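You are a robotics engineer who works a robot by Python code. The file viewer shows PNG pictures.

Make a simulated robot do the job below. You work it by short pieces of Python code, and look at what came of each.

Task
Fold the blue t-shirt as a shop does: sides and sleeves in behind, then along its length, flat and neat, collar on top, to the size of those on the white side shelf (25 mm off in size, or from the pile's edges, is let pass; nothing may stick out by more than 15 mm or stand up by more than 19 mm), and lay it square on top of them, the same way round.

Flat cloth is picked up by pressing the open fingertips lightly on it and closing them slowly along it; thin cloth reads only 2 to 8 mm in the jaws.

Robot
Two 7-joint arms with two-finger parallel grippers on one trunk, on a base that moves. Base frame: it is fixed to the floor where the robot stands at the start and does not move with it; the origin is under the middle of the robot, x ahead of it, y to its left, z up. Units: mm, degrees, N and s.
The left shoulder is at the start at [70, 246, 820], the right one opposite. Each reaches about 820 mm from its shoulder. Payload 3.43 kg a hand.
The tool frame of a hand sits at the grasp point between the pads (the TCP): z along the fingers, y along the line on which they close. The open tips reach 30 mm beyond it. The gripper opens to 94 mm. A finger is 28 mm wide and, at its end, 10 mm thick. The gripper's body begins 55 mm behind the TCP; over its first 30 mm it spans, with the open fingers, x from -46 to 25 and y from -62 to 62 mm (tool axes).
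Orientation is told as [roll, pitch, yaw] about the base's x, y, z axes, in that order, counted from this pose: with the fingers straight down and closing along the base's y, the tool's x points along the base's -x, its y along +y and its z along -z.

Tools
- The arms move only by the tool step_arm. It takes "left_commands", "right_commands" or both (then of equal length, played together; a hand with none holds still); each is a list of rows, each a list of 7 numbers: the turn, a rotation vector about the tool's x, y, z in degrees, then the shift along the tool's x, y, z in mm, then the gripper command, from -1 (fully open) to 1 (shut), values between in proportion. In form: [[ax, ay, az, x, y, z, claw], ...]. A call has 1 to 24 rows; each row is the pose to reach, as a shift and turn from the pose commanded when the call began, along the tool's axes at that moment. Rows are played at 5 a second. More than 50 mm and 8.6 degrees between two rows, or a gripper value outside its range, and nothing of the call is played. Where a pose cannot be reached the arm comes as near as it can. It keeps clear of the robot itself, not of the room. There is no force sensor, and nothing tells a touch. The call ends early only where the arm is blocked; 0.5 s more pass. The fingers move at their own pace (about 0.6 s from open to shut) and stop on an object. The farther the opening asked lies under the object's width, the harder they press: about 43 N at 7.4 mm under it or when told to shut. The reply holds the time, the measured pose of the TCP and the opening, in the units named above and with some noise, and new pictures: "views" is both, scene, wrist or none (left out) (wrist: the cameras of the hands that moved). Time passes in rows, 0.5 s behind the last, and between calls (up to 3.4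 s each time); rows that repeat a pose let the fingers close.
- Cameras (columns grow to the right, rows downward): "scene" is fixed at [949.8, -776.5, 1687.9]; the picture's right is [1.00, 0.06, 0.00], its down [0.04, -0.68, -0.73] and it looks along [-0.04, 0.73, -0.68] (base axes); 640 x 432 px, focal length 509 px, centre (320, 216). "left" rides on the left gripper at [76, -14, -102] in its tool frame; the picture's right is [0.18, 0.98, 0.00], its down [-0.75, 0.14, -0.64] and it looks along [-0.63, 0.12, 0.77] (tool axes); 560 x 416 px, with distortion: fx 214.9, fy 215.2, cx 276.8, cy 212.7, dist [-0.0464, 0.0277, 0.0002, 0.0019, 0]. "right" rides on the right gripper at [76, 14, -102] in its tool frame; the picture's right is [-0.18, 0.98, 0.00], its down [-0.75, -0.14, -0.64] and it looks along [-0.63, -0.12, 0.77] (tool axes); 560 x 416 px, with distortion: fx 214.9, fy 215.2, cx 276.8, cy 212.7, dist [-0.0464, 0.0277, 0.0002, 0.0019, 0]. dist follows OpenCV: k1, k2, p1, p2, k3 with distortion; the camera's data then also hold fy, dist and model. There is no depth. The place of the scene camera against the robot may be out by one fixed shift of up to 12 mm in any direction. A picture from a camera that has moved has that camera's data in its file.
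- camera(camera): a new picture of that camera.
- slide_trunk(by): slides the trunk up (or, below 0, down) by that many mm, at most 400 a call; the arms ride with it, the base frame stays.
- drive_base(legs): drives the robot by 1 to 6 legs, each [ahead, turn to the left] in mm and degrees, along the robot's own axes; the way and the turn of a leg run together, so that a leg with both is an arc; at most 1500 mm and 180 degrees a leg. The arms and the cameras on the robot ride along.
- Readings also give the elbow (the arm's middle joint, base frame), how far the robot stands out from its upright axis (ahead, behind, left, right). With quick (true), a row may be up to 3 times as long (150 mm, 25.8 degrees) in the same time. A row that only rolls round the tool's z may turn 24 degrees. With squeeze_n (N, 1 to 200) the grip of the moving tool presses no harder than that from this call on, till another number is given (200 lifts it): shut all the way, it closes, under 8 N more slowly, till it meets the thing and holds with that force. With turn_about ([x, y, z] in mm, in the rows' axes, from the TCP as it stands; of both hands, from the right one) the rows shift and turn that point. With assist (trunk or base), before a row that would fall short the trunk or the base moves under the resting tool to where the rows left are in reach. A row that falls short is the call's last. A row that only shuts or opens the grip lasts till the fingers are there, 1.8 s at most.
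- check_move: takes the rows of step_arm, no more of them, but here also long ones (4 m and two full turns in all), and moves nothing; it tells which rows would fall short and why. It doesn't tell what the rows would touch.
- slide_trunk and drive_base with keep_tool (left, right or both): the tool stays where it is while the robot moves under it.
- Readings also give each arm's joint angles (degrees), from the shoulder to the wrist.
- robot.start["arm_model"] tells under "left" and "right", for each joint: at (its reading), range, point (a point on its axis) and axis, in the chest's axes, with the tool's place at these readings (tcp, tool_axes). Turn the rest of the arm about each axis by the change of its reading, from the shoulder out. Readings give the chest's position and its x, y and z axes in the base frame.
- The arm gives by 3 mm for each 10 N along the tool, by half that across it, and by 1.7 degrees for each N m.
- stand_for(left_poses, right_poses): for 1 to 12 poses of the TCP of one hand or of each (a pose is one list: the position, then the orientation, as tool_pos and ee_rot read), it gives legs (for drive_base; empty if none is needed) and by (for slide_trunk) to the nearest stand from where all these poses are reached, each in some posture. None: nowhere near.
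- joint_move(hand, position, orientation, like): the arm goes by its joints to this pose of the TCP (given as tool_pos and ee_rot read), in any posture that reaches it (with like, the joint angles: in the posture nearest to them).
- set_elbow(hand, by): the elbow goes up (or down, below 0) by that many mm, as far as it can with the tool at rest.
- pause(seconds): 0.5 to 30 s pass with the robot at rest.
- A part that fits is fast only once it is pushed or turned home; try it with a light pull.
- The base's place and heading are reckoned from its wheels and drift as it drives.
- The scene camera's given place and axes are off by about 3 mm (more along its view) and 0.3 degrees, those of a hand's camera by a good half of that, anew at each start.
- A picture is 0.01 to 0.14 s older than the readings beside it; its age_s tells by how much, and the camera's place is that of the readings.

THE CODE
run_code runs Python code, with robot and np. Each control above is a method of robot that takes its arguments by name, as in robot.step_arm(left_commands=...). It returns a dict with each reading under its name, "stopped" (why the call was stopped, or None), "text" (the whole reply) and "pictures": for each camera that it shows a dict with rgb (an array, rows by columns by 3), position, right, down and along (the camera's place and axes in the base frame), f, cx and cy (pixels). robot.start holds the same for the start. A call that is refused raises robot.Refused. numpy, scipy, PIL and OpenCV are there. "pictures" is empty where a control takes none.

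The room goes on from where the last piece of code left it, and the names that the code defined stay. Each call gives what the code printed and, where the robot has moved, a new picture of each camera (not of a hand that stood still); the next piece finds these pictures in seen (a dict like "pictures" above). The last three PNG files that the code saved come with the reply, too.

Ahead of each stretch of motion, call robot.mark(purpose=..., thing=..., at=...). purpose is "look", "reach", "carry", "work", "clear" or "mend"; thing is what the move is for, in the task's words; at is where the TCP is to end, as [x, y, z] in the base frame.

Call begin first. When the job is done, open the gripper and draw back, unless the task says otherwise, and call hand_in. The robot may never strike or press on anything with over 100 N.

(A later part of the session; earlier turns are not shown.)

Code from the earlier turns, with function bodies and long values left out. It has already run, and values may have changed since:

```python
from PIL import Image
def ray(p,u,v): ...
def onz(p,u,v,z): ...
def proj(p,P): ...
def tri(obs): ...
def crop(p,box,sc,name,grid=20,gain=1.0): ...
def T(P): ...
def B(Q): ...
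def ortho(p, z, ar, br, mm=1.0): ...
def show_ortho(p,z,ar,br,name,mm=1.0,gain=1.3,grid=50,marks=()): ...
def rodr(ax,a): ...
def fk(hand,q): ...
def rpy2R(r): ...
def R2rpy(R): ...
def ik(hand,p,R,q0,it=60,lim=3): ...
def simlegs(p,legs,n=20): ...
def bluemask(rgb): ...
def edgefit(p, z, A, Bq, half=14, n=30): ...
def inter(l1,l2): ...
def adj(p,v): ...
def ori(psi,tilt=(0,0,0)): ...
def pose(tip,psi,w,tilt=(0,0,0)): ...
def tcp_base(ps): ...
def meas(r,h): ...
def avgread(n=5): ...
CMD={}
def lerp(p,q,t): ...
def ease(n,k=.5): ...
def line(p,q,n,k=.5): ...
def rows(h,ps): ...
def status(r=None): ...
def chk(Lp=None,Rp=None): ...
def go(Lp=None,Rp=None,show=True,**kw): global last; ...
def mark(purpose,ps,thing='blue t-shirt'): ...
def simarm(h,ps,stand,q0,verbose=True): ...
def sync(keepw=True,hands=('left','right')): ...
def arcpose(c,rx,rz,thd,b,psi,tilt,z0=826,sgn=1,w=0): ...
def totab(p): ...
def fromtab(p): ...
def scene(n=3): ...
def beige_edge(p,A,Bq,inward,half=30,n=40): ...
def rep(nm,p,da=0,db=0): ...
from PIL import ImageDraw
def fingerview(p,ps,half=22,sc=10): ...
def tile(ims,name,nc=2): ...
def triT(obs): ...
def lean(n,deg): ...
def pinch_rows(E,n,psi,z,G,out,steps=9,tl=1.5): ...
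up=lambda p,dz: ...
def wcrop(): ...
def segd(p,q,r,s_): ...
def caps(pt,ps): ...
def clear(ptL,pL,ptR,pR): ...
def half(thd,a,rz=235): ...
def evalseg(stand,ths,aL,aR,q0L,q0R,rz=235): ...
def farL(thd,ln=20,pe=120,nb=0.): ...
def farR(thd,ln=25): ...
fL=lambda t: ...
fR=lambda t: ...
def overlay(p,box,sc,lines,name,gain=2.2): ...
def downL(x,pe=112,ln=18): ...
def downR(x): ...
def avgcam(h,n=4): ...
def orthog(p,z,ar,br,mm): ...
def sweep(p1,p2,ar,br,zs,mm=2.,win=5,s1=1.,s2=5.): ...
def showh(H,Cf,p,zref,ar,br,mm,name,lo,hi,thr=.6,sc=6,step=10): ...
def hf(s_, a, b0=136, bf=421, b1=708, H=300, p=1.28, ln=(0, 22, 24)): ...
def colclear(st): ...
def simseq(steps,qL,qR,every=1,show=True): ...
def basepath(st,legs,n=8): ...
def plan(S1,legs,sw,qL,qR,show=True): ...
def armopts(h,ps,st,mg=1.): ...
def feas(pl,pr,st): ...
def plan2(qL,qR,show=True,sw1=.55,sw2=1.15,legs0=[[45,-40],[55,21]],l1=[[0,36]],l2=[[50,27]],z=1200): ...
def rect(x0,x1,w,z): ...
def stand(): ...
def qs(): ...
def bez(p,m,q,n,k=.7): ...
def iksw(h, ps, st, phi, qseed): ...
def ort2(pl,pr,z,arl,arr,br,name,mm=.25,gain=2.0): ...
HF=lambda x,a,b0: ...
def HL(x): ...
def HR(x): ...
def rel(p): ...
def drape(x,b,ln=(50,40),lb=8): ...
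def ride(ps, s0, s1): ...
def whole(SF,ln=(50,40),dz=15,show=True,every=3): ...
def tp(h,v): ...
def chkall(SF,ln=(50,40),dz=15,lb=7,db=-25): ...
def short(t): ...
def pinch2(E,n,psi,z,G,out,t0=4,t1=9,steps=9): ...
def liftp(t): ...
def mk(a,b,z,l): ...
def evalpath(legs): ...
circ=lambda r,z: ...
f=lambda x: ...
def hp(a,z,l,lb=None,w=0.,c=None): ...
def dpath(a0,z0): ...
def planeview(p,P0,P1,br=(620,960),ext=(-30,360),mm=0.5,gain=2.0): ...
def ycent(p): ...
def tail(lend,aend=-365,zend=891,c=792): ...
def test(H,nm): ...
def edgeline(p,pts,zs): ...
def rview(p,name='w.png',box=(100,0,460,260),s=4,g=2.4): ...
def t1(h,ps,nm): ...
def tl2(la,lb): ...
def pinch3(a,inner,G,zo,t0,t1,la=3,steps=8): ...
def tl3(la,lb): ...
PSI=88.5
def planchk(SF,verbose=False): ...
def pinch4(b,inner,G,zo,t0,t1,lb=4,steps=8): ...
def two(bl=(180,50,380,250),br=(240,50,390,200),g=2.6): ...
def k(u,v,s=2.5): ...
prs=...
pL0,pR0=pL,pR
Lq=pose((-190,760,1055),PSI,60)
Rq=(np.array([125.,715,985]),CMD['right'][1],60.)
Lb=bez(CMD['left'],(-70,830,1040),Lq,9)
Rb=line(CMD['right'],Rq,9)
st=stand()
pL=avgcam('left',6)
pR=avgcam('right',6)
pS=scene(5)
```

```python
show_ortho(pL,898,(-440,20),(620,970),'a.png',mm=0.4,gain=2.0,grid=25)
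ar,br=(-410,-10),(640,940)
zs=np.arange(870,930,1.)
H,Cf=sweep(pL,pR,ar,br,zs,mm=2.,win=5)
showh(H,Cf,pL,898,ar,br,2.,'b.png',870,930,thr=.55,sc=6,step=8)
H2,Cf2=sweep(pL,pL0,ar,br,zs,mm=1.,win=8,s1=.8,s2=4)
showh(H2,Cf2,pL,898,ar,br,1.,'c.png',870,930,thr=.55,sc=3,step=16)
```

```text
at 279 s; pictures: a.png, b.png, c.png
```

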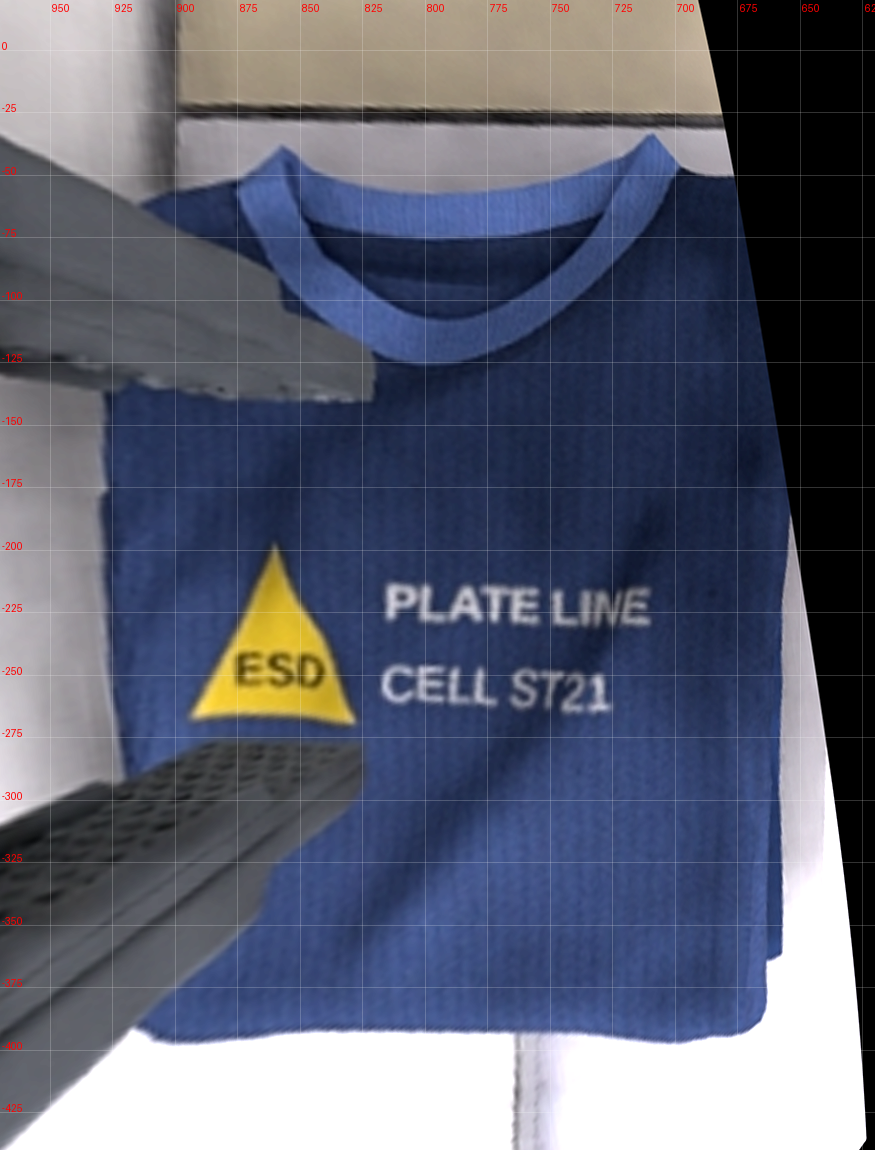

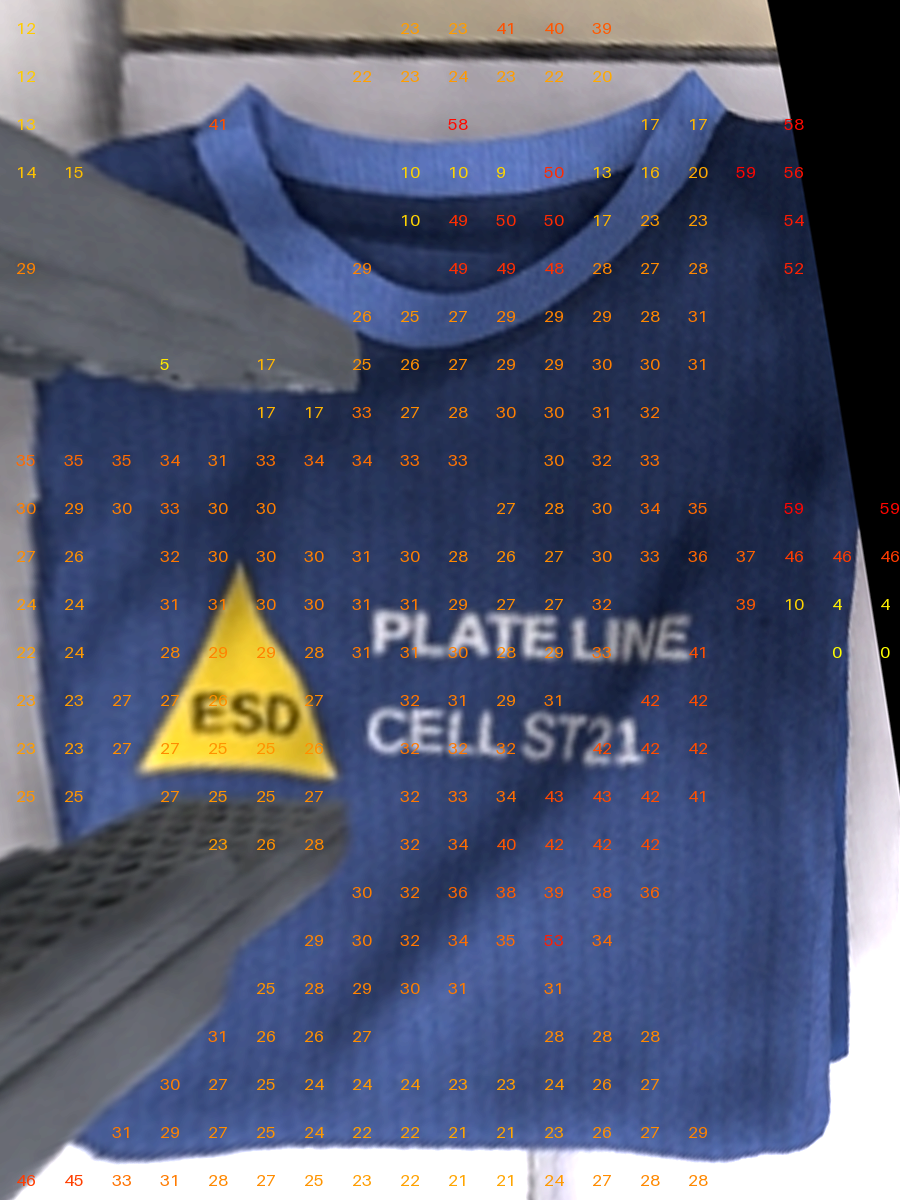

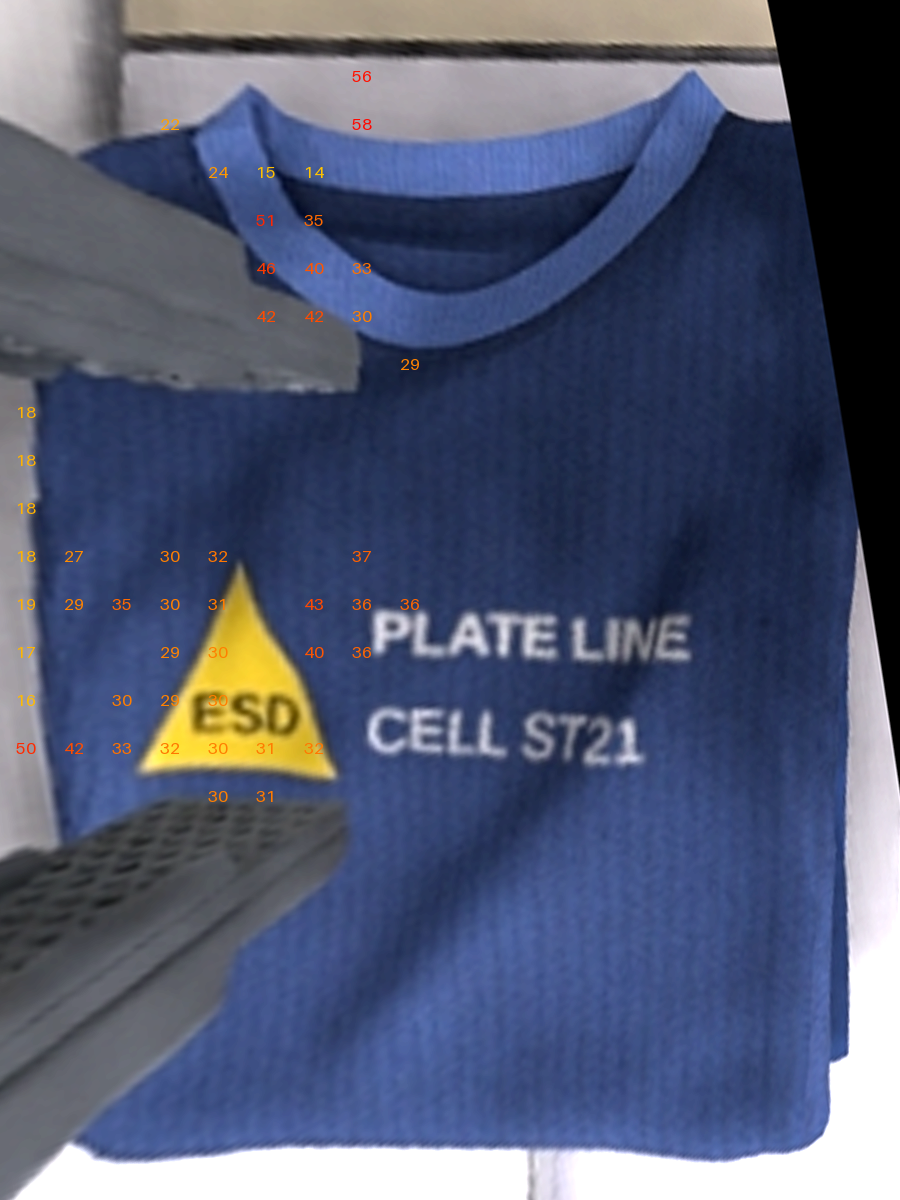

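```python
pics={n:v for n,v in globals().items() if isinstance(v,dict) and 'rgb' in v and 'position' in v}
for n,v in pics.items(): print(n,v['rgb'].shape[:2],T(v['position']).round(0),end=' | ')
pL=avgcam('left',16); pR=avgcam('right',16)
ar,br=(-410,-30),(640,860)
zs=np.arange(880,925,1.)
H,Cf=sweep(pL,pR,ar,br,zs,mm=1.,win=8,s1=1.3,s2=5)
showh(H,Cf,pL,905,ar,br,1.,'b.png',870,930,thr=.4,sc=4,step=10)
show_ortho(pR,905,ar,br,'a.png',mm=0.3,gain=2.6,grid=25)
rview(pR,'c.png',box=(300,0,440,140),s=9,g=2.8)
```

```text
p (416, 560) [ -71.  796. 1082.] | S (432, 640) [ 598. -363. 1688.] | L (416, 560) [-422.    5. 1107.] | R_ (416, 560) [-121. -368. 1134.] | p0 (432, 640) [ 598. -363. 1688.] | L1 (416, 560) [  49.  587. 1418.] | R1 (416, 560) [  14.  106. 1446.] | SC (432, 640) [ 602. -357. 1677.] | L2 (416, 560) [  56.  543. 1144.] | R2 (416, 560) [ 181.  188. 1143.] | L3 (416, 560) [ 55. 541. 961.] | R3 (416, 560) [180. 186. 959.] | Sx (432, 640) [ 614. -358. 1677.] | SCT (432, 640) [  65. -296. 1677.] | S4 (432, 640) [ 602. -357. 1677.] | L5 (416, 560) [ 525.  540. 1071.] | L7 (416, 560) [ 310.  565. 1133.] | R7 (416, 560) [ 260.  206. 1094.] | L8 (416, 560) [ 350.  615. 1082.] | L9 (416, 560) [ 213.  539. 1122.] | PL_ (416, 560) [ 101.  495. 1232.] | sc (432, 640) [ 614. -358. 1677.] | pL (416, 560) [-178.  682. 1189.] | pR (416, 560) [ 204.  629. 1085.] | pLa (416, 560) [-208.  762. 1081.] | pLb (416, 560) [ -52.  606. 1260.] | pL0 (416, 560) [ -28.  794. 1089.] | pR0 (416, 560) [ 204.  765. 1074.] | sc0 (432, 640) [ 614. -358. 1677.] | pR1 (416, 560) [ -40.  854. 1116.] | pRa (416, 560) [ -65.  787. 1025.] | sca (432, 640) [ 614. -358. 1677.] | pRb (416, 560) [ -61.  855. 1077.] | pR_old (416, 560) [ -61.  855. 1077.] | pL_old (416, 560) [-225.  632. 1079.] | pS (432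, 640) [ 614. -358. 1677.] |
at 279 s; pictures: b.png, a.png, c.png
```

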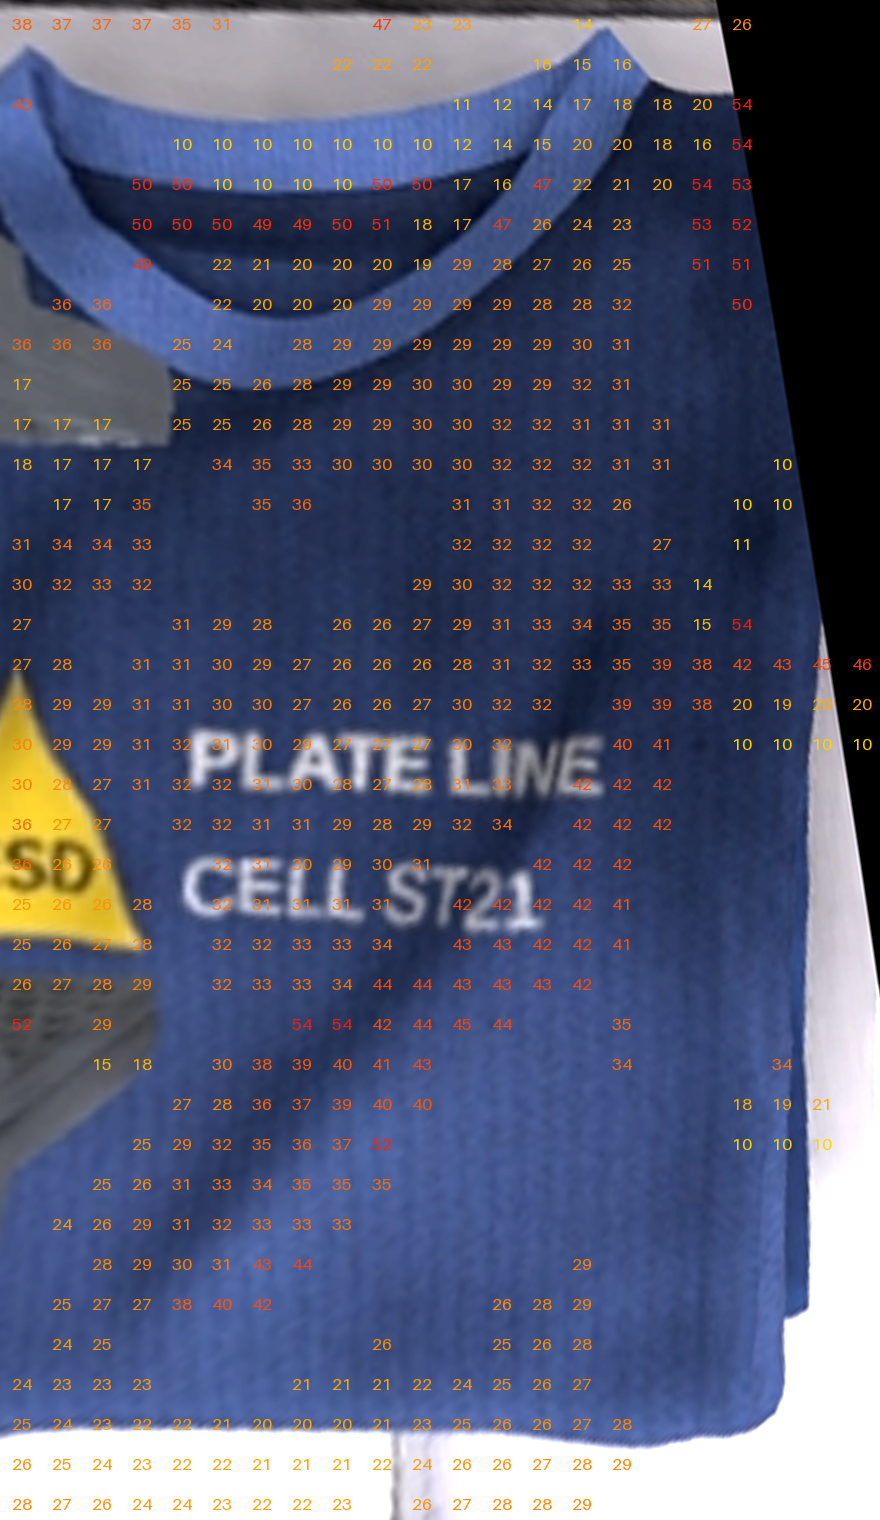

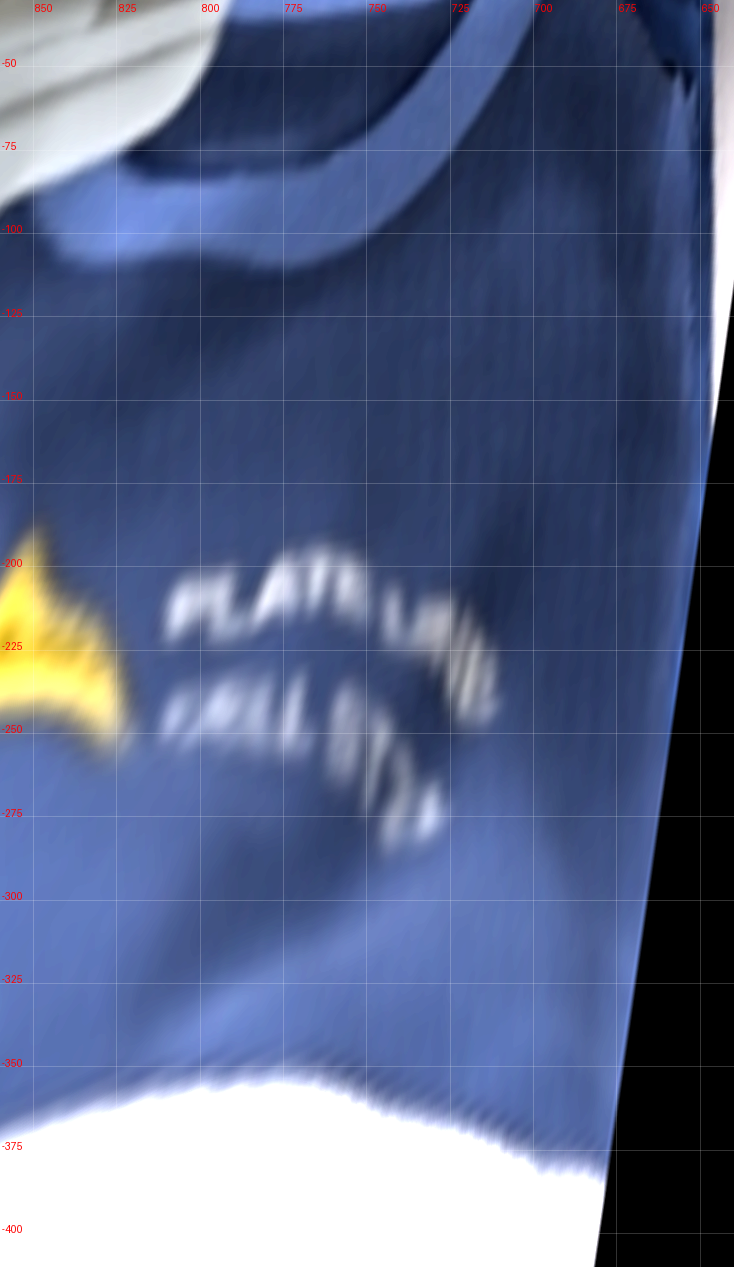

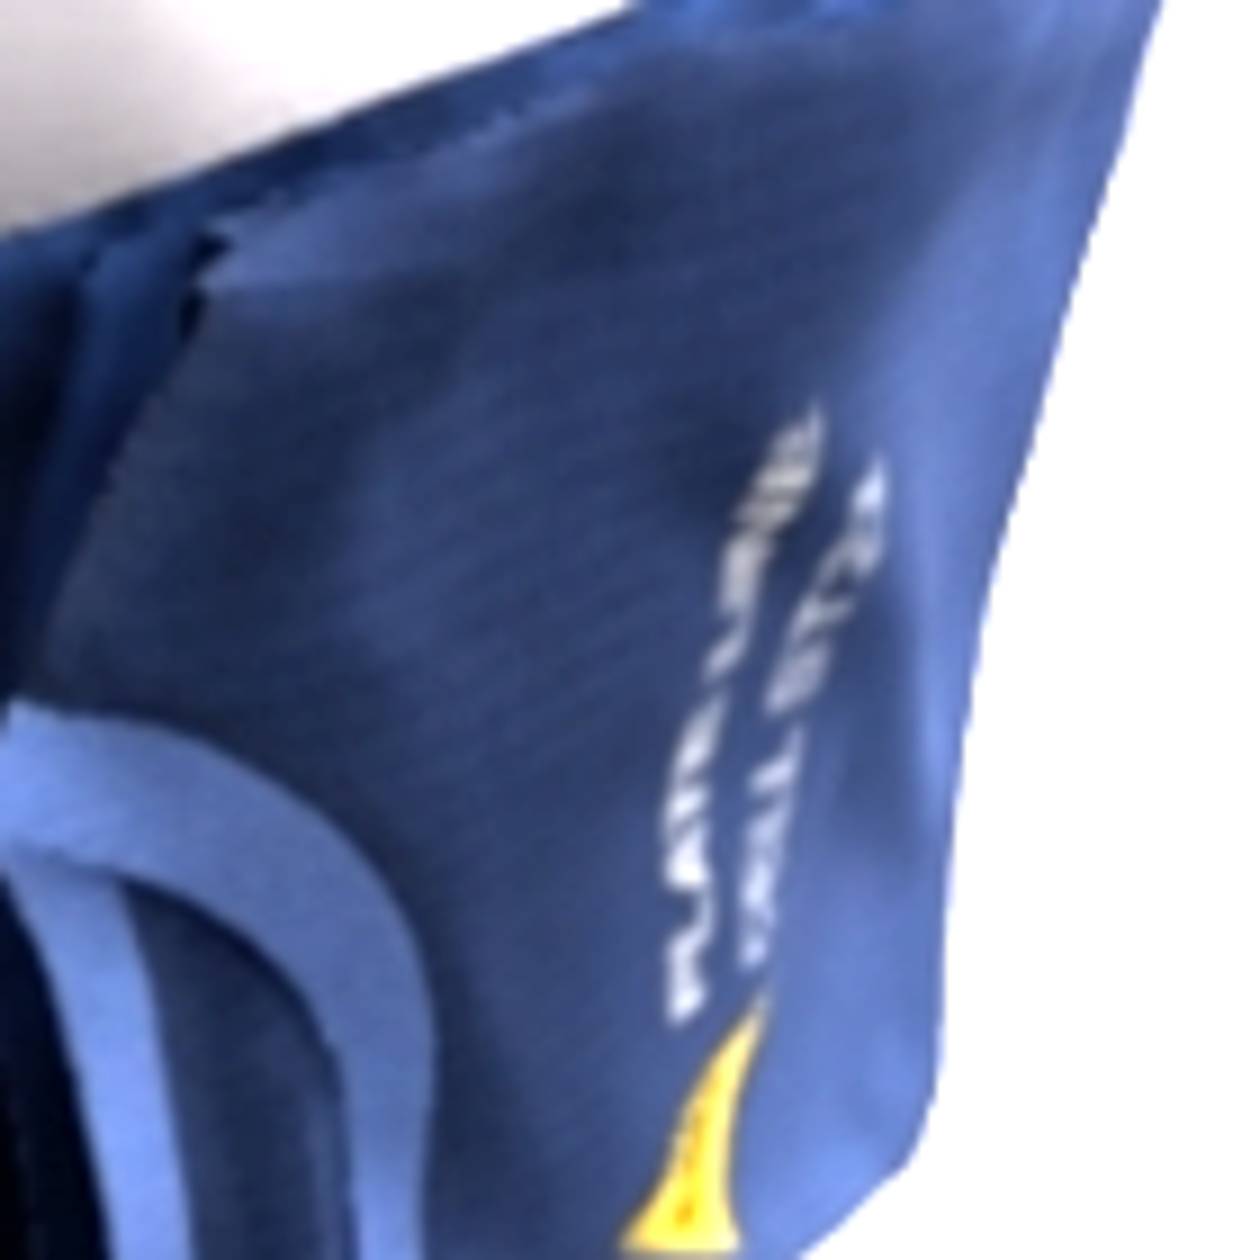

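```python
ims=[]
for n in ('pLa','pL_old','pLb','pRa','pRb','pL'):
    show_ortho(globals()[n],902,(-420,0),(620,970),'t.png',mm=0.7,gain=2.0,grid=50)
    im=Image.open('t.png').copy(); ImageDraw.Draw(im).text((200,570),n,fill=(255,255,0),font_size=22); ims.append(im)
tile(ims,'a.png',3)
```

```text
at 279 s; pictures: t.png, a.png
```

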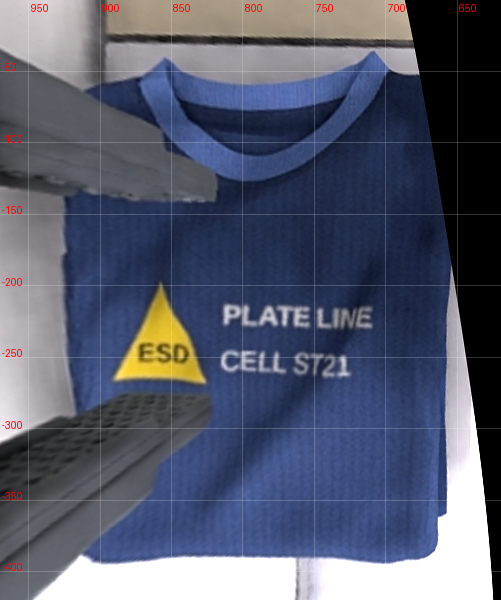

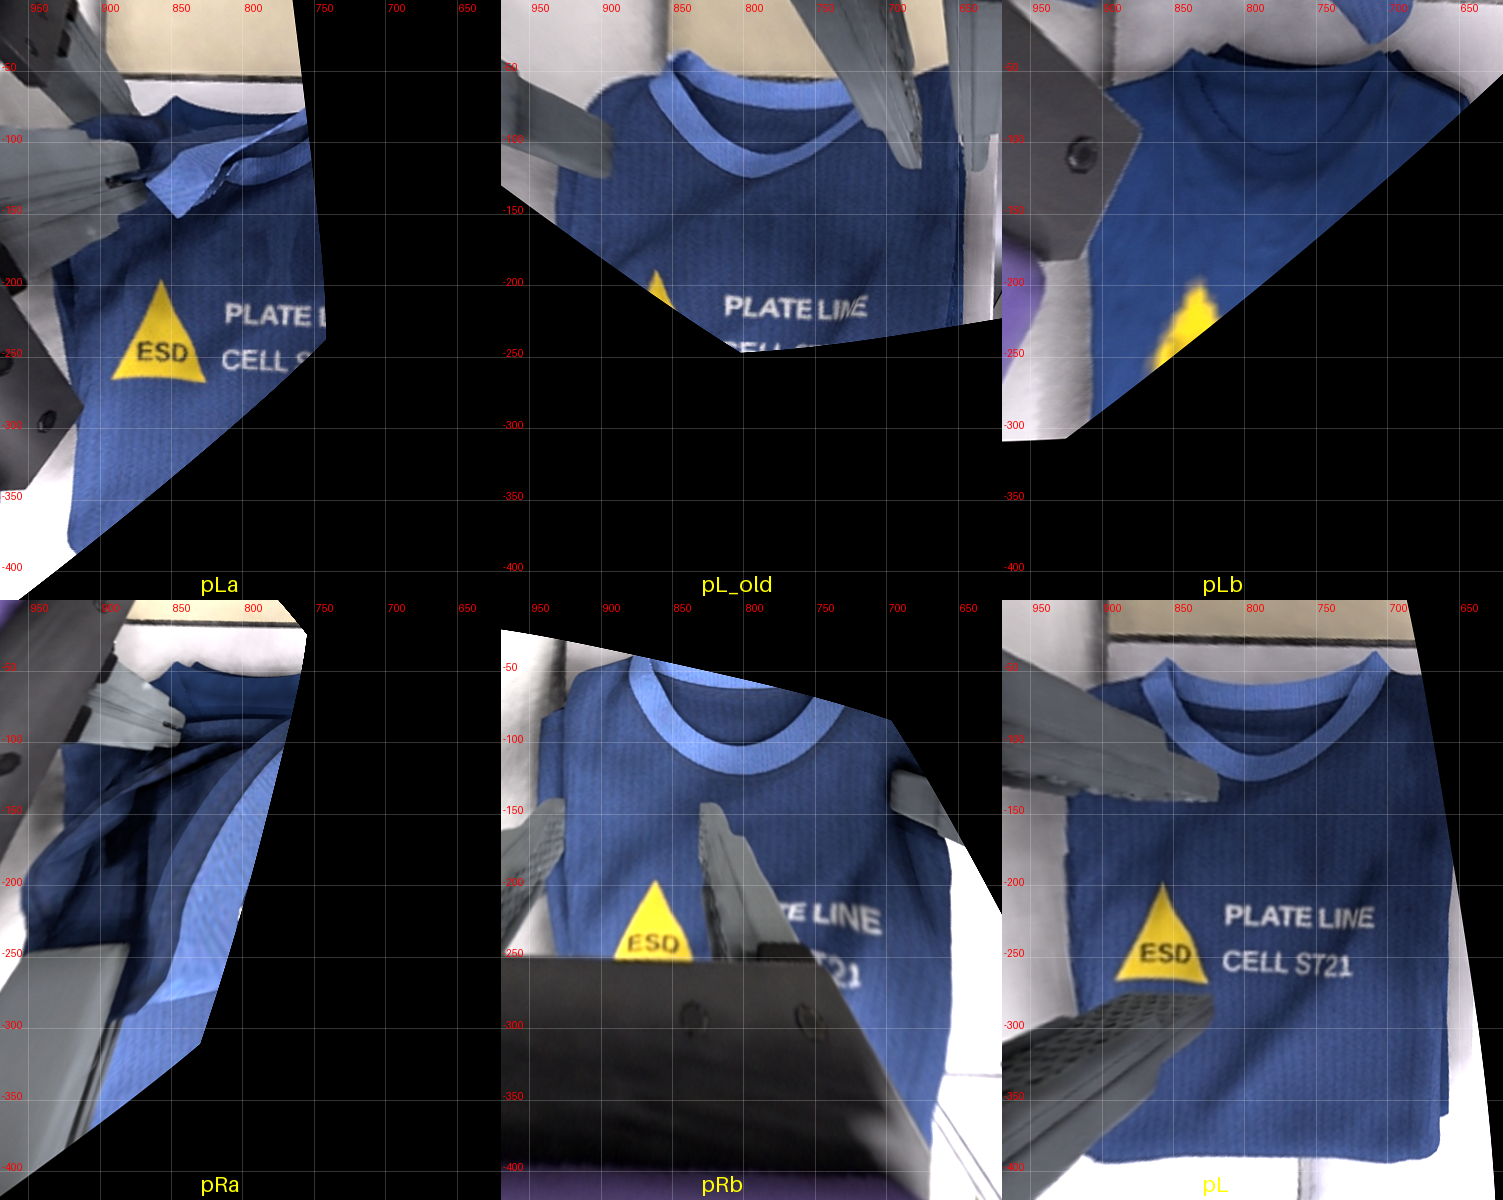

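```python
st=stand()
for psi,tl in [(53,(0,0,0)),(53,tl3(8,0)),(53,tl3(-10,0)),(53,tl3(-10,12)),(70,(0,0,0))]:
    P1=pose((-315,703,930),psi,50,tl); P2=pose((-315,703,889),psi,50,tl)
    path=bez(CMD['left'],(-280,720,1020),P1,9)+line(P1,P2,4)
    print(psi,np.round(tl),chk(path,None))
    r=simseq([(l,CMD['right'],st) for l in path],*qs(),6)
print(robot.start['arm_model']['left'].keys() if isinstance(robot.start['arm_model']['left'],dict) else '')
print([j['range'] for j in robot.start['arm_model']['left']['joints']] if 'joints' in robot.start['arm_model']['left'] else robot.start['arm_model']['left'])
```

```text
left hand would fall short: row 4, 5, 6, 7, 8, 9, 10, 11, 12, 13 (row 4: joint 4 at its end (1 is at the shoulder); short by 6.0 mm and 1.0 degrees; the last pose is in reach with the trunk moved by -300.0 mm; with assist the robot looks for a place from which the rows are in reach)
53 [0 0 0] None
0 [-200.  755. 1051.] [-262  450   69 1202] e0/0 d235 w61 c151 [132, 30, 69, 131, -36, -83, 129] [109, 86, 60, 111, -19, -90, 23]
6 [-303.  709.  957.] [-262  450   69 1202] e51/0 d281 w14 c151 [94, 43, 80, 141, -52, -106, 121] [109, 86, 60, 111, -19, -90, 23]
12 [-315.  703.  889.] [-262  450   69 1202] e47/0 d298 w97 c151 [35, 44, 112, 141, -64, -145, 128] [109, 86, 60, 111, -19, -90, 23]
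left hand would fall short: row 5, 6, 7, 8, 9, 10, 11, 12, 13 (row 5: joint 4 at its end (1 is at the shoulder); short by 17.0 mm and 3.0 degrees; the last pose is in reach with the trunk moved by 50.0 mm; with assist the robot looks for a place from which the rows are in reach)
53 [0. 8. 0.] None
0 [-200.  755. 1051.] [-262  450   69 1202] e0/0 d235 w61 c151 [132, 30, 69, 131, -36, -83, 129] [109, 86, 60, 111, -19, -90, 23]
6 [-303.  709.  957.] [-262  450   69 1202] e35/0 d265 w13 c151 [106, 37, 70, 141, -49, -100, 120] [109, 86, 60, 111, -19, -90, 23]
12 [-315.  703.  889.] [-262  450   69 1202] e28/0 d278 w38 c151 [63, 43, 88, 141, -64, -129, 129] [109, 86, 60, 111, -19, -90, 23]
left hand would fall short: row 4, 5, 6, 7, 8, 9, 10, 11, 12, 13 (row 4: joint 4 at its end (1 is at the shoulder); short by 20.0 mm and 4.0 degrees; the last pose is in reach with the trunk moved by -300.0 mm; with assist the robot looks for a place from which the rows are in reach)
53 [  0. -10.   0.] None
0 [-200.  755. 1051.] [-262  450   69 1202] e0/0 d236 w61 c151 [132, 31, 69, 132, -37, -82, 129] [109, 86, 60, 111, -19, -90, 23]
6 [-303.  709.  957.] [-262  450   69 1202] e71/0 d307 w29 c151 [75, 49, 95, 141, -55, -113, 118] [109, 86, 60, 111, -19, -90, 23]
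12 [-315.  703.  889.] [-262  450   69 1202] e68/0 d337 w131 c151 [11, 41, 136, 141, -72, -146, 111] [109, 86, 60, 111, -19, -90, 23]
left hand would fall short: row 4, 5, 6, 7, 8, 9, 10, 11, 12, 13 (row 4: joint 4 at its end (1 is at the shoulder); short by 24.0 mm and 5.0 degrees; the last pose is in reach with the trunk moved by -350.0 mm; with assist the robot looks for a place from which the rows are in reach)
53 [ 12. -10.   1.] None
0 [-200.  755. 1051.] [-262  450   69 1202] e0/0 d234 w62 c151 [133, 30, 69, 132, -37, -82, 130] [109, 86, 60, 111, -19, -90, 23]
6 [-303.  709.  957.] [-262  450   69 1202] e85/0 d247 w7 c151 [86, 36, 85, 141, -57, -118, 137] [109, 86, 60, 111, -19, -90, 23]
12 [-315.  703.  889.] [-262  450   69 1202] e85/0 d265 w133 c151 [25, 36, 111, 141, -76, -161, 140] [109, 86, 60, 111, -19, -90, 23]
left hand would fall short: row 4, 5, 6, 7, 8, 9, 10, 11, 12, 13 (row 4: joint 4 at its end (1 is at the shoulder); short by 6.0 mm and 1.0 degrees; the last pose is in reach with the trunk moved by -300.0 mm; with assist the robot looks for a place from which the rows are in reach)
70 [0 0 0] None
0 [-200.  755. 1051.] [-262  450   69 1202] e0/0 d234 w61 c151 [133, 30, 68, 131, -36, -83, 130] [109, 86, 60, 111, -19, -90, 23]
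6 [-303.  709.  957.] [-262  450   69 1202] e51/0 d281 w14 c151 [97, 42, 77, 141, -52, -104, 134] [109, 86, 60, 111, -19, -90, 23]
12 [-315.  703.  889.] [-262  450   69 1202] e47/0 d298 w95 c151 [36, 44, 111, 141, -65, -144, 144] [109, 86, 60, 111, -19, -90, 23]
dict_keys(['at', 'range', 'point', 'axis', 'slides', 'tcp', 'tool_axes'])
{'at': [148.19, 0.71, 10.77, 38.49, 49.05, -142.35, 62.21], 'range': [[-66.0, 170.0], [-23.0, 147.0], [-147.0, 147.0], [2.0, 144.0], [-164.0, 164.0], [-164.0, 164.0], [-172.0, 172.0]], 'point': [[69.9, 177.1, 0.1], [69.9, 246.3, 0.1], [115.7, 247.4, 73.9], [247.3, 244.4, 230.8], [337.4, 237.6, 295.3], [549.6, 213.3, 373.6], [549.6, 213.3, 318.6]], 'axis': [[0.0, -1.0, 0.0], [-0.8498, 0.0, 0.527], [-0.527, -0.0125, -0.8498], [0.1523, 0.9823, -0.1089], [-0.9329, 0.1065, -0.3441], [-0.7665, -0.4035, 0.4997], [-0.0006, -0.0001, 1.0]], 'slides': [False, False, False, False, False, False, False], 'tcp': [549.7, 213.4, 183.6], 'tool_axes': [[-1.0, 0.0004, -0.0006], [0.0004, 1.0, 0.0001], [0.0006, 0.0001, -1.0]]}
at 279 s; pictures: scene
```

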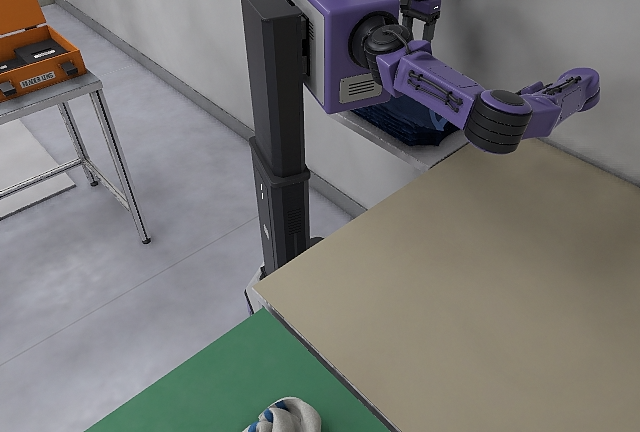

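```python
st=np.array(stand(),float); hd=np.radians(st[2]); dv=np.array([np.cos(hd),np.sin(hd),0])
for back in (130,170):
    steps=[]
    for t in np.linspace(0,1,6):
        s=st.copy(); s[:2]-=dv[:2]*back*t
        steps.append(((CMD['left'][0]-dv*back*t,CMD['left'][1],60.),CMD['right'],s))
    Lc=steps[-1][0]
    P1=pose((-315,703,930),53,50); P2=pose((-315,703,889),53,50)
    path=bez(Lc,(-290,690,1020),P1,8)+line(P1,P2,4)
    steps+=[(l,CMD['right'],s) for l in path]
    print(back); r=simseq(steps,*qs(),3); print(r[0].max(0).round(0),r[0].min(0).round(0))
```

```text
130
0 [-190.  760. 1055.] [-262  450   69 1202] e0/0 d231 w62 c151 [133, 29, 69, 129, -35, -83, 131] [109, 86, 60, 111, -19, -90, 23]
3 [-218.  687. 1055.] [-290  377   69 1202] e0/0 d231 w134 c203 [133, 29, 69, 129, -35, -83, 131] [106, 70, 60, 93, -11, -90, 17]
6 [-244.  645. 1050.] [-309  329   69 1202] e0/0 d243 w180 c221 [132, 31, 68, 129, -37, -83, 128] [102, 59, 61, 78, -4, -94, 14]
9 [-283.  680. 1006.] [-309  329   69 1202] e0/0 d314 w164 c221 [124, 41, 64, 133, -48, -85, 110] [102, 59, 61, 78, -4, -94, 14]
12 [-311.  701.  942.] [-309  329   69 1202] e0/0 d355 w156 c221 [114, 48, 59, 134, -63, -83, 92] [102, 59, 61, 78, -4, -94, 14]
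15 [-315.  703.  910.] [-309  329   69 1202] e0/0 d363 w150 c221 [109, 47, 57, 133, -70, -80, 89] [102, 59, 61, 78, -4, -94, 14]
17 [-315.  703.  889.] [-309  329   69 1202] e0/0 d366 w146 c221 [106, 47, 56, 132, -74, -78, 90] [102, 59, 61, 78, -4, -94, 14]
[  0.   0. 366. 183. 221.] [  0.   0. 231.  62. 151.]
170
0 [-190.  760. 1055.] [-262  450   69 1202] e0/0 d231 w62 c151 [133, 29, 69, 129, -35, -83, 131] [109, 86, 60, 111, -19, -90, 23]
3 [-227.  665. 1055.] [-299  355   69 1202] e0/0 d231 w157 c211 [133, 29, 69, 129, -35, -83, 131] [105, 65, 60, 86, -8, -91, 16]
6 [-256.  613. 1050.] [-323  291   69 1202] e0/0 d245 w186 c236 [131, 31, 68, 129, -37, -84, 127] [99, 50, 62, 65, 1, -99, 13]
9 [-286.  671. 1006.] [-323  291   69 1202] e0/0 d330 w186 c236 [122, 40, 64, 127, -48, -86, 106] [99, 50, 62, 65, 1, -99, 13]
12 [-312.  701.  942.] [-323  291   69 1202] e0/0 d377 w186 c236 [111, 46, 61, 126, -61, -84, 87] [99, 50, 62, 65, 1, -99, 13]
15 [-315.  703.  910.] [-323  291   69 1202] e0/0 d377 w183 c236 [107, 46, 60, 125, -67, -81, 84] [99, 50, 62, 65, 1, -99, 13]
17 [-315.  703.  889.] [-323  291   69 1202] e0/0 d377 w180 c236 [104, 45, 59, 124, -71, -79, 84] [99, 50, 62, 65, 1, -99, 13]
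[  0.   0. 377. 186. 236.] [  0.   0. 231.  62. 151.]
at 279 s; pictures: none, as the robot has not moved
```

```python
pLt,pRt=pL,pR
mark('reach',pose((-244,620,1055),PSI,60))
last=robot.drive_base(legs=[[-150,0]],keep_tool='right'); print(last['stopped']); sync(); status()
pL=avgcam('left',10); pR=avgcam('right',10)
Image.fromarray(np.clip(pL['rgb']*1.8,0,255).astype(np.uint8)).crop((100,0,500,260)).resize((1400,910),Image.BICUBIC).save('a.png')
print(T(pL['position']),T(pR['position']))
```

```text
None
left tip [-245.3  617.5 1055. ] cmd [-245.3  617.5 1055. ] w 60.0 zdir [ 0.  0. -1.] q [133, 29, 69, 129, -35, -83, 131] elbow [-556.  694. 1377.]
right tip [124.2 710.7 985. ] cmd [124.2 710.7 985. ] w 60.4 zdir [-0.72  0.07 -0.7 ] q [100, 55, 62, 72, -2, -96, 14] elbow [ 210.  380. 1224.]
base [-315.  304.] 68.5 chest z 1204.9 t 283.0 stopped None
[-232.24453271  539.66431644 1189.6       ] [ 203.28862525  627.94001135 1086.2       ]
at 283 s; pictures: scene, left, a.png
```

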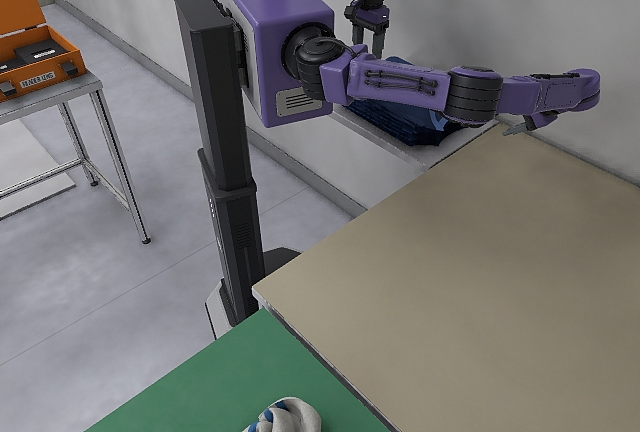

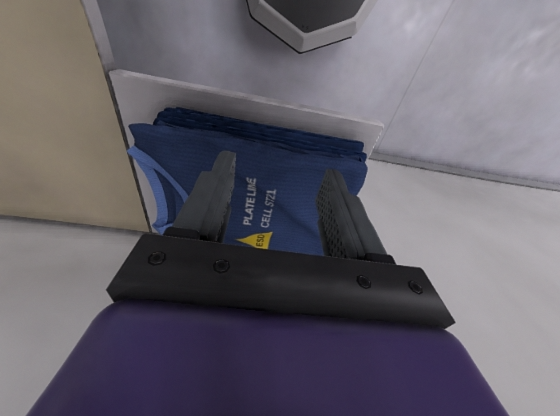

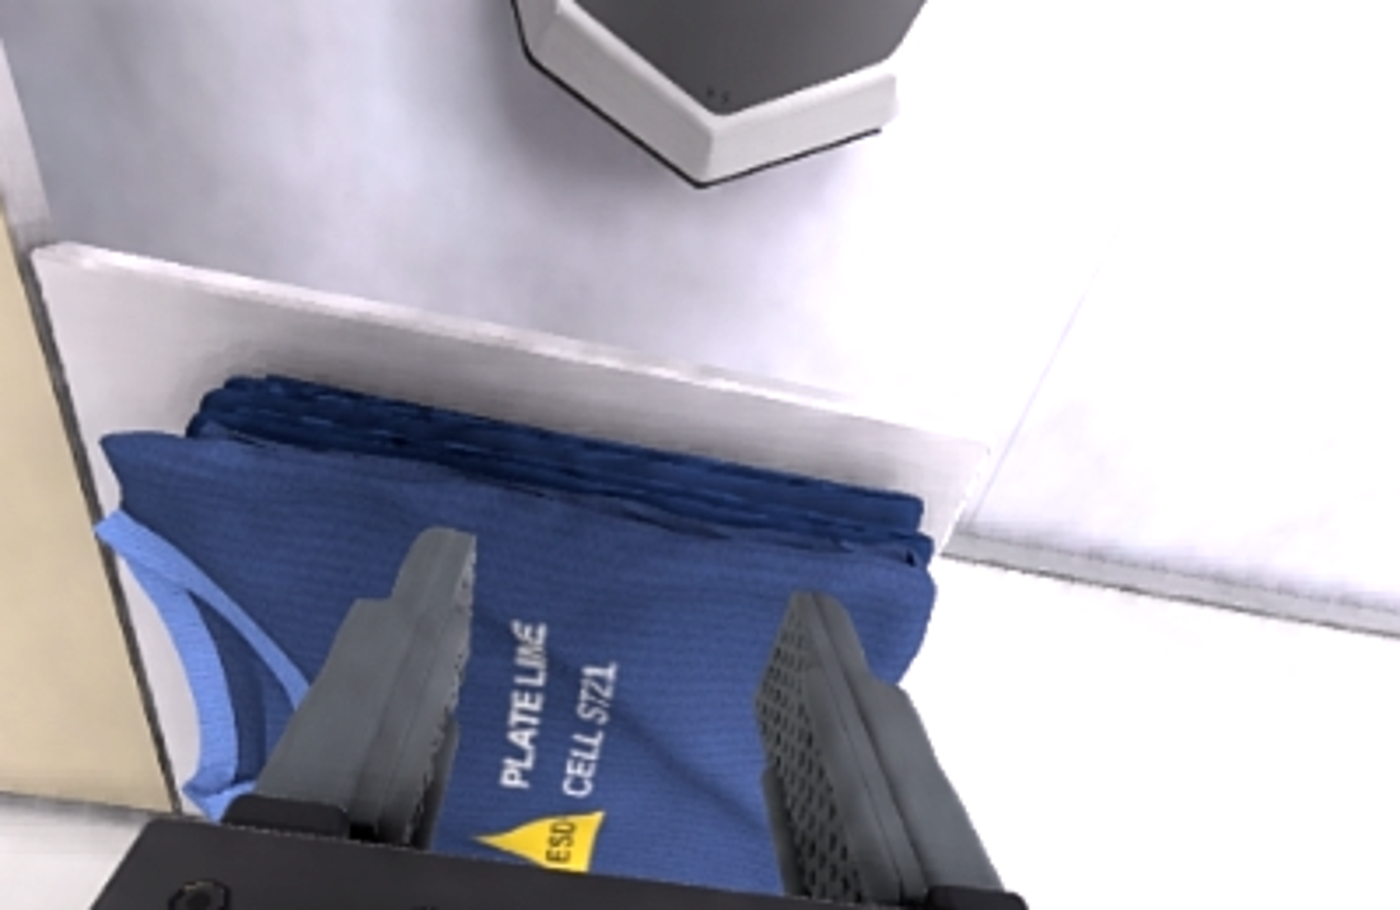

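```python
pLn,pRn=pL,pR
crop(pL,(115,95,255,165),10,'a.png',gain=2.6,grid=10)
crop(pL,(245,115,385,185),10,'b.png',gain=2.6,grid=10)
crop(pR,(260,0,400,110),10,'c.png',gain=3.0,grid=10)
for z in (878,885,895): print(z,T(onz(pL,128.5,125,z)).round(0),T(onz(pL,153.5,123.5,z)).round(0),T(onz(pL,127,151,z)).round(0))
```

```text
878 [-37. 669. 878.] [-73. 662. 878.] [-24. 711. 878.]
885 [-41. 667. 885.] [-77. 659. 885.] [-28. 707. 885.]
895 [-48. 662. 895.] [-82. 655. 895.] [-35. 702. 895.]
at 283 s; pictures: a.png, b.png, c.png
```

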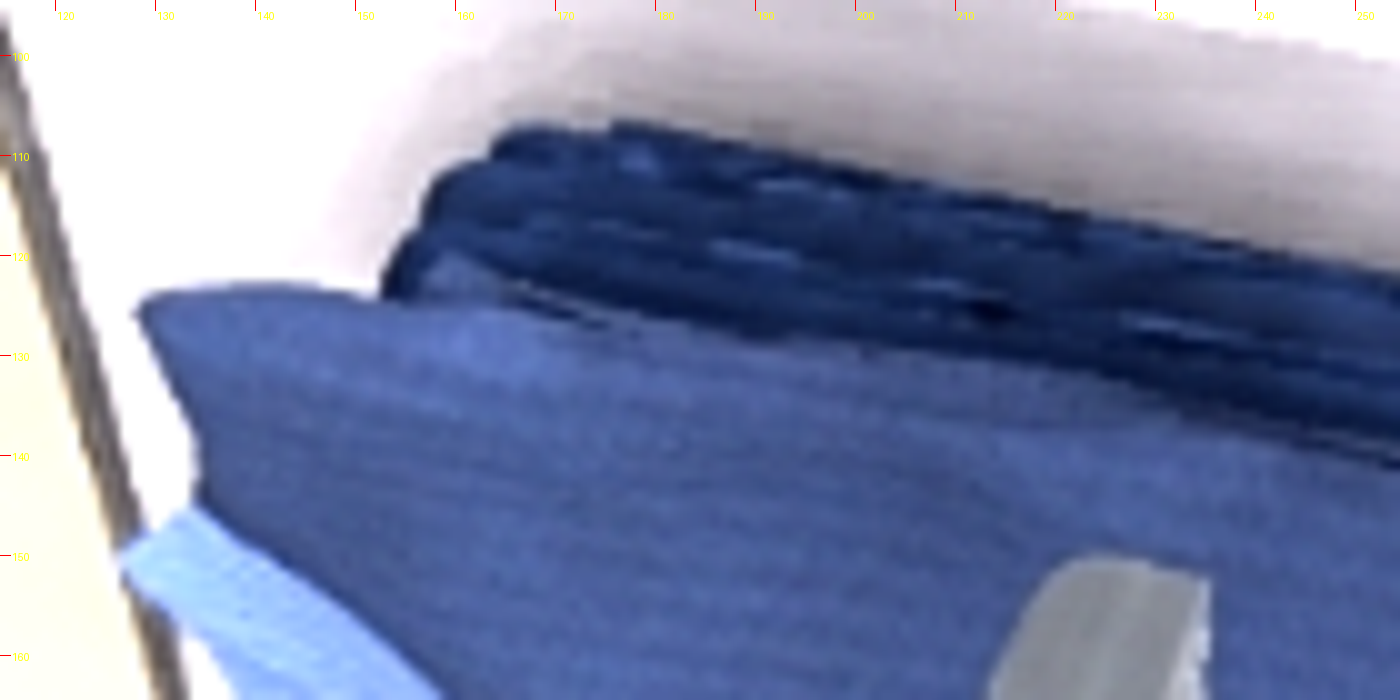

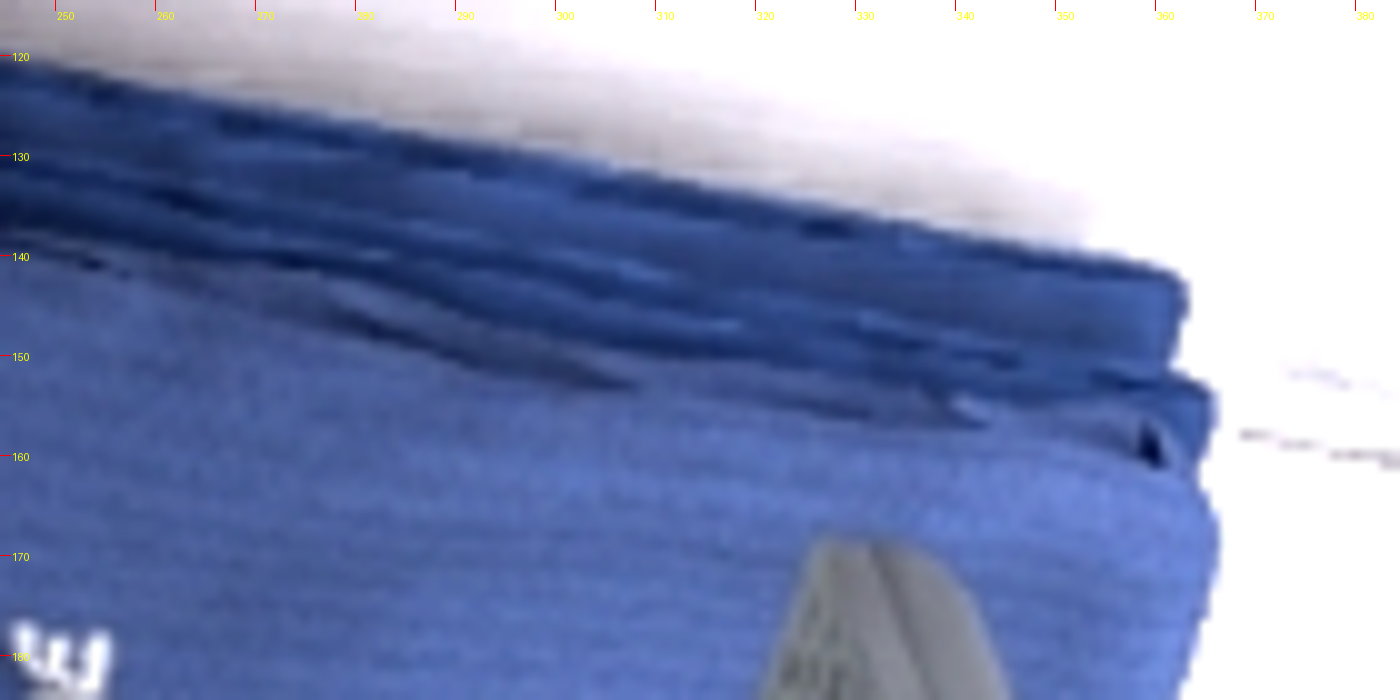

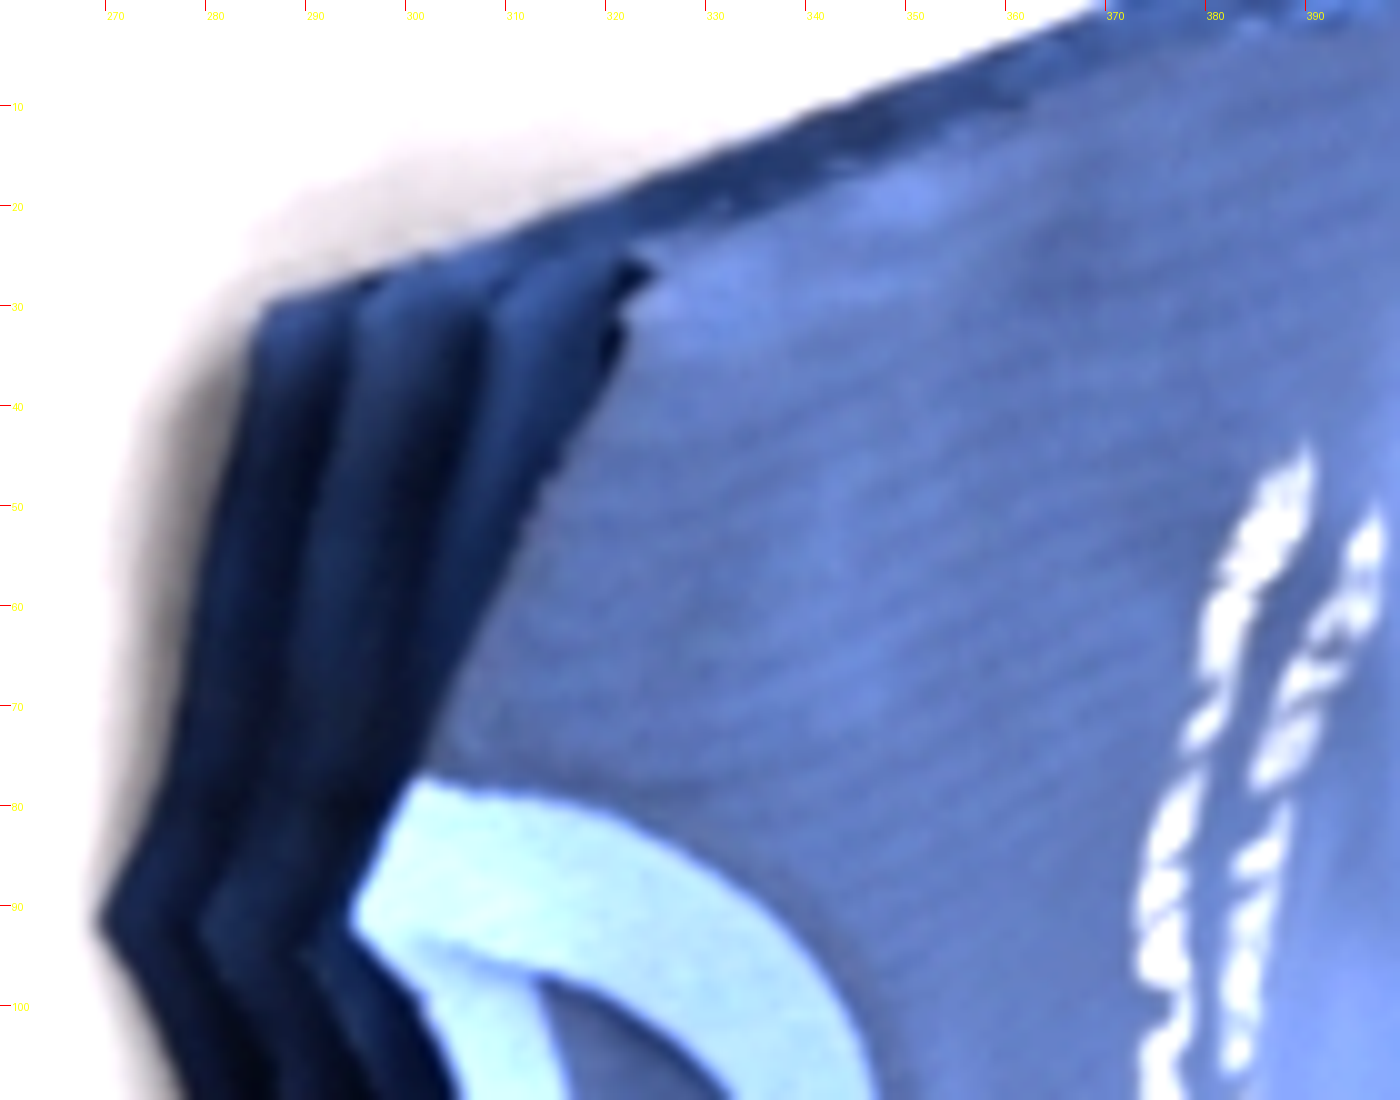

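```python
print('shoulder',triT([(pL,128.5,125.5),(pR,321.5,31)]))
print('collar tip',triT([(pL,126.5,151),(pR,294.5,91)]))
print('collar seam',triT([(pL,133.5,145.5),(pR,301.5,77)]))
print('hem corner',triT([(pL,159.5,120.5),(pR,322,24.5)]))
print('pile top shoulder',triT([(pL,153,123),(pR,309,32)]))
ar,br=(-410,-30),(640,860)
zs=np.arange(880,925,1.)
H,Cf=sweep(pL,pLt,ar,br,zs,mm=1.,win=8,s1=1.0,s2=5)
showh(H,Cf,pLt,905,ar,br,1.,'b.png',870,930,thr=.5,sc=4,step=10)
show_ortho(pL,895,(-440,20),(620,870),'a.png',mm=0.4,gain=2.2,grid=25)
```

```text
shoulder (array([-53.7, 657.9, 904.8]), [1.0, 1.0])
collar tip (array([-23.8, 710.2, 879.1]), [0.4, 0.4])
collar seam (array([-38.2, 698.3, 881.2]), [0.4, 0.4])
hem corner (array([-85.3, 654.4, 883.4]), [0.1, 0.1])
pile top shoulder (array([-71.1, 660. , 874.6]), [2.4, 2.4])
at 283 s; pictures: b.png, a.png
```

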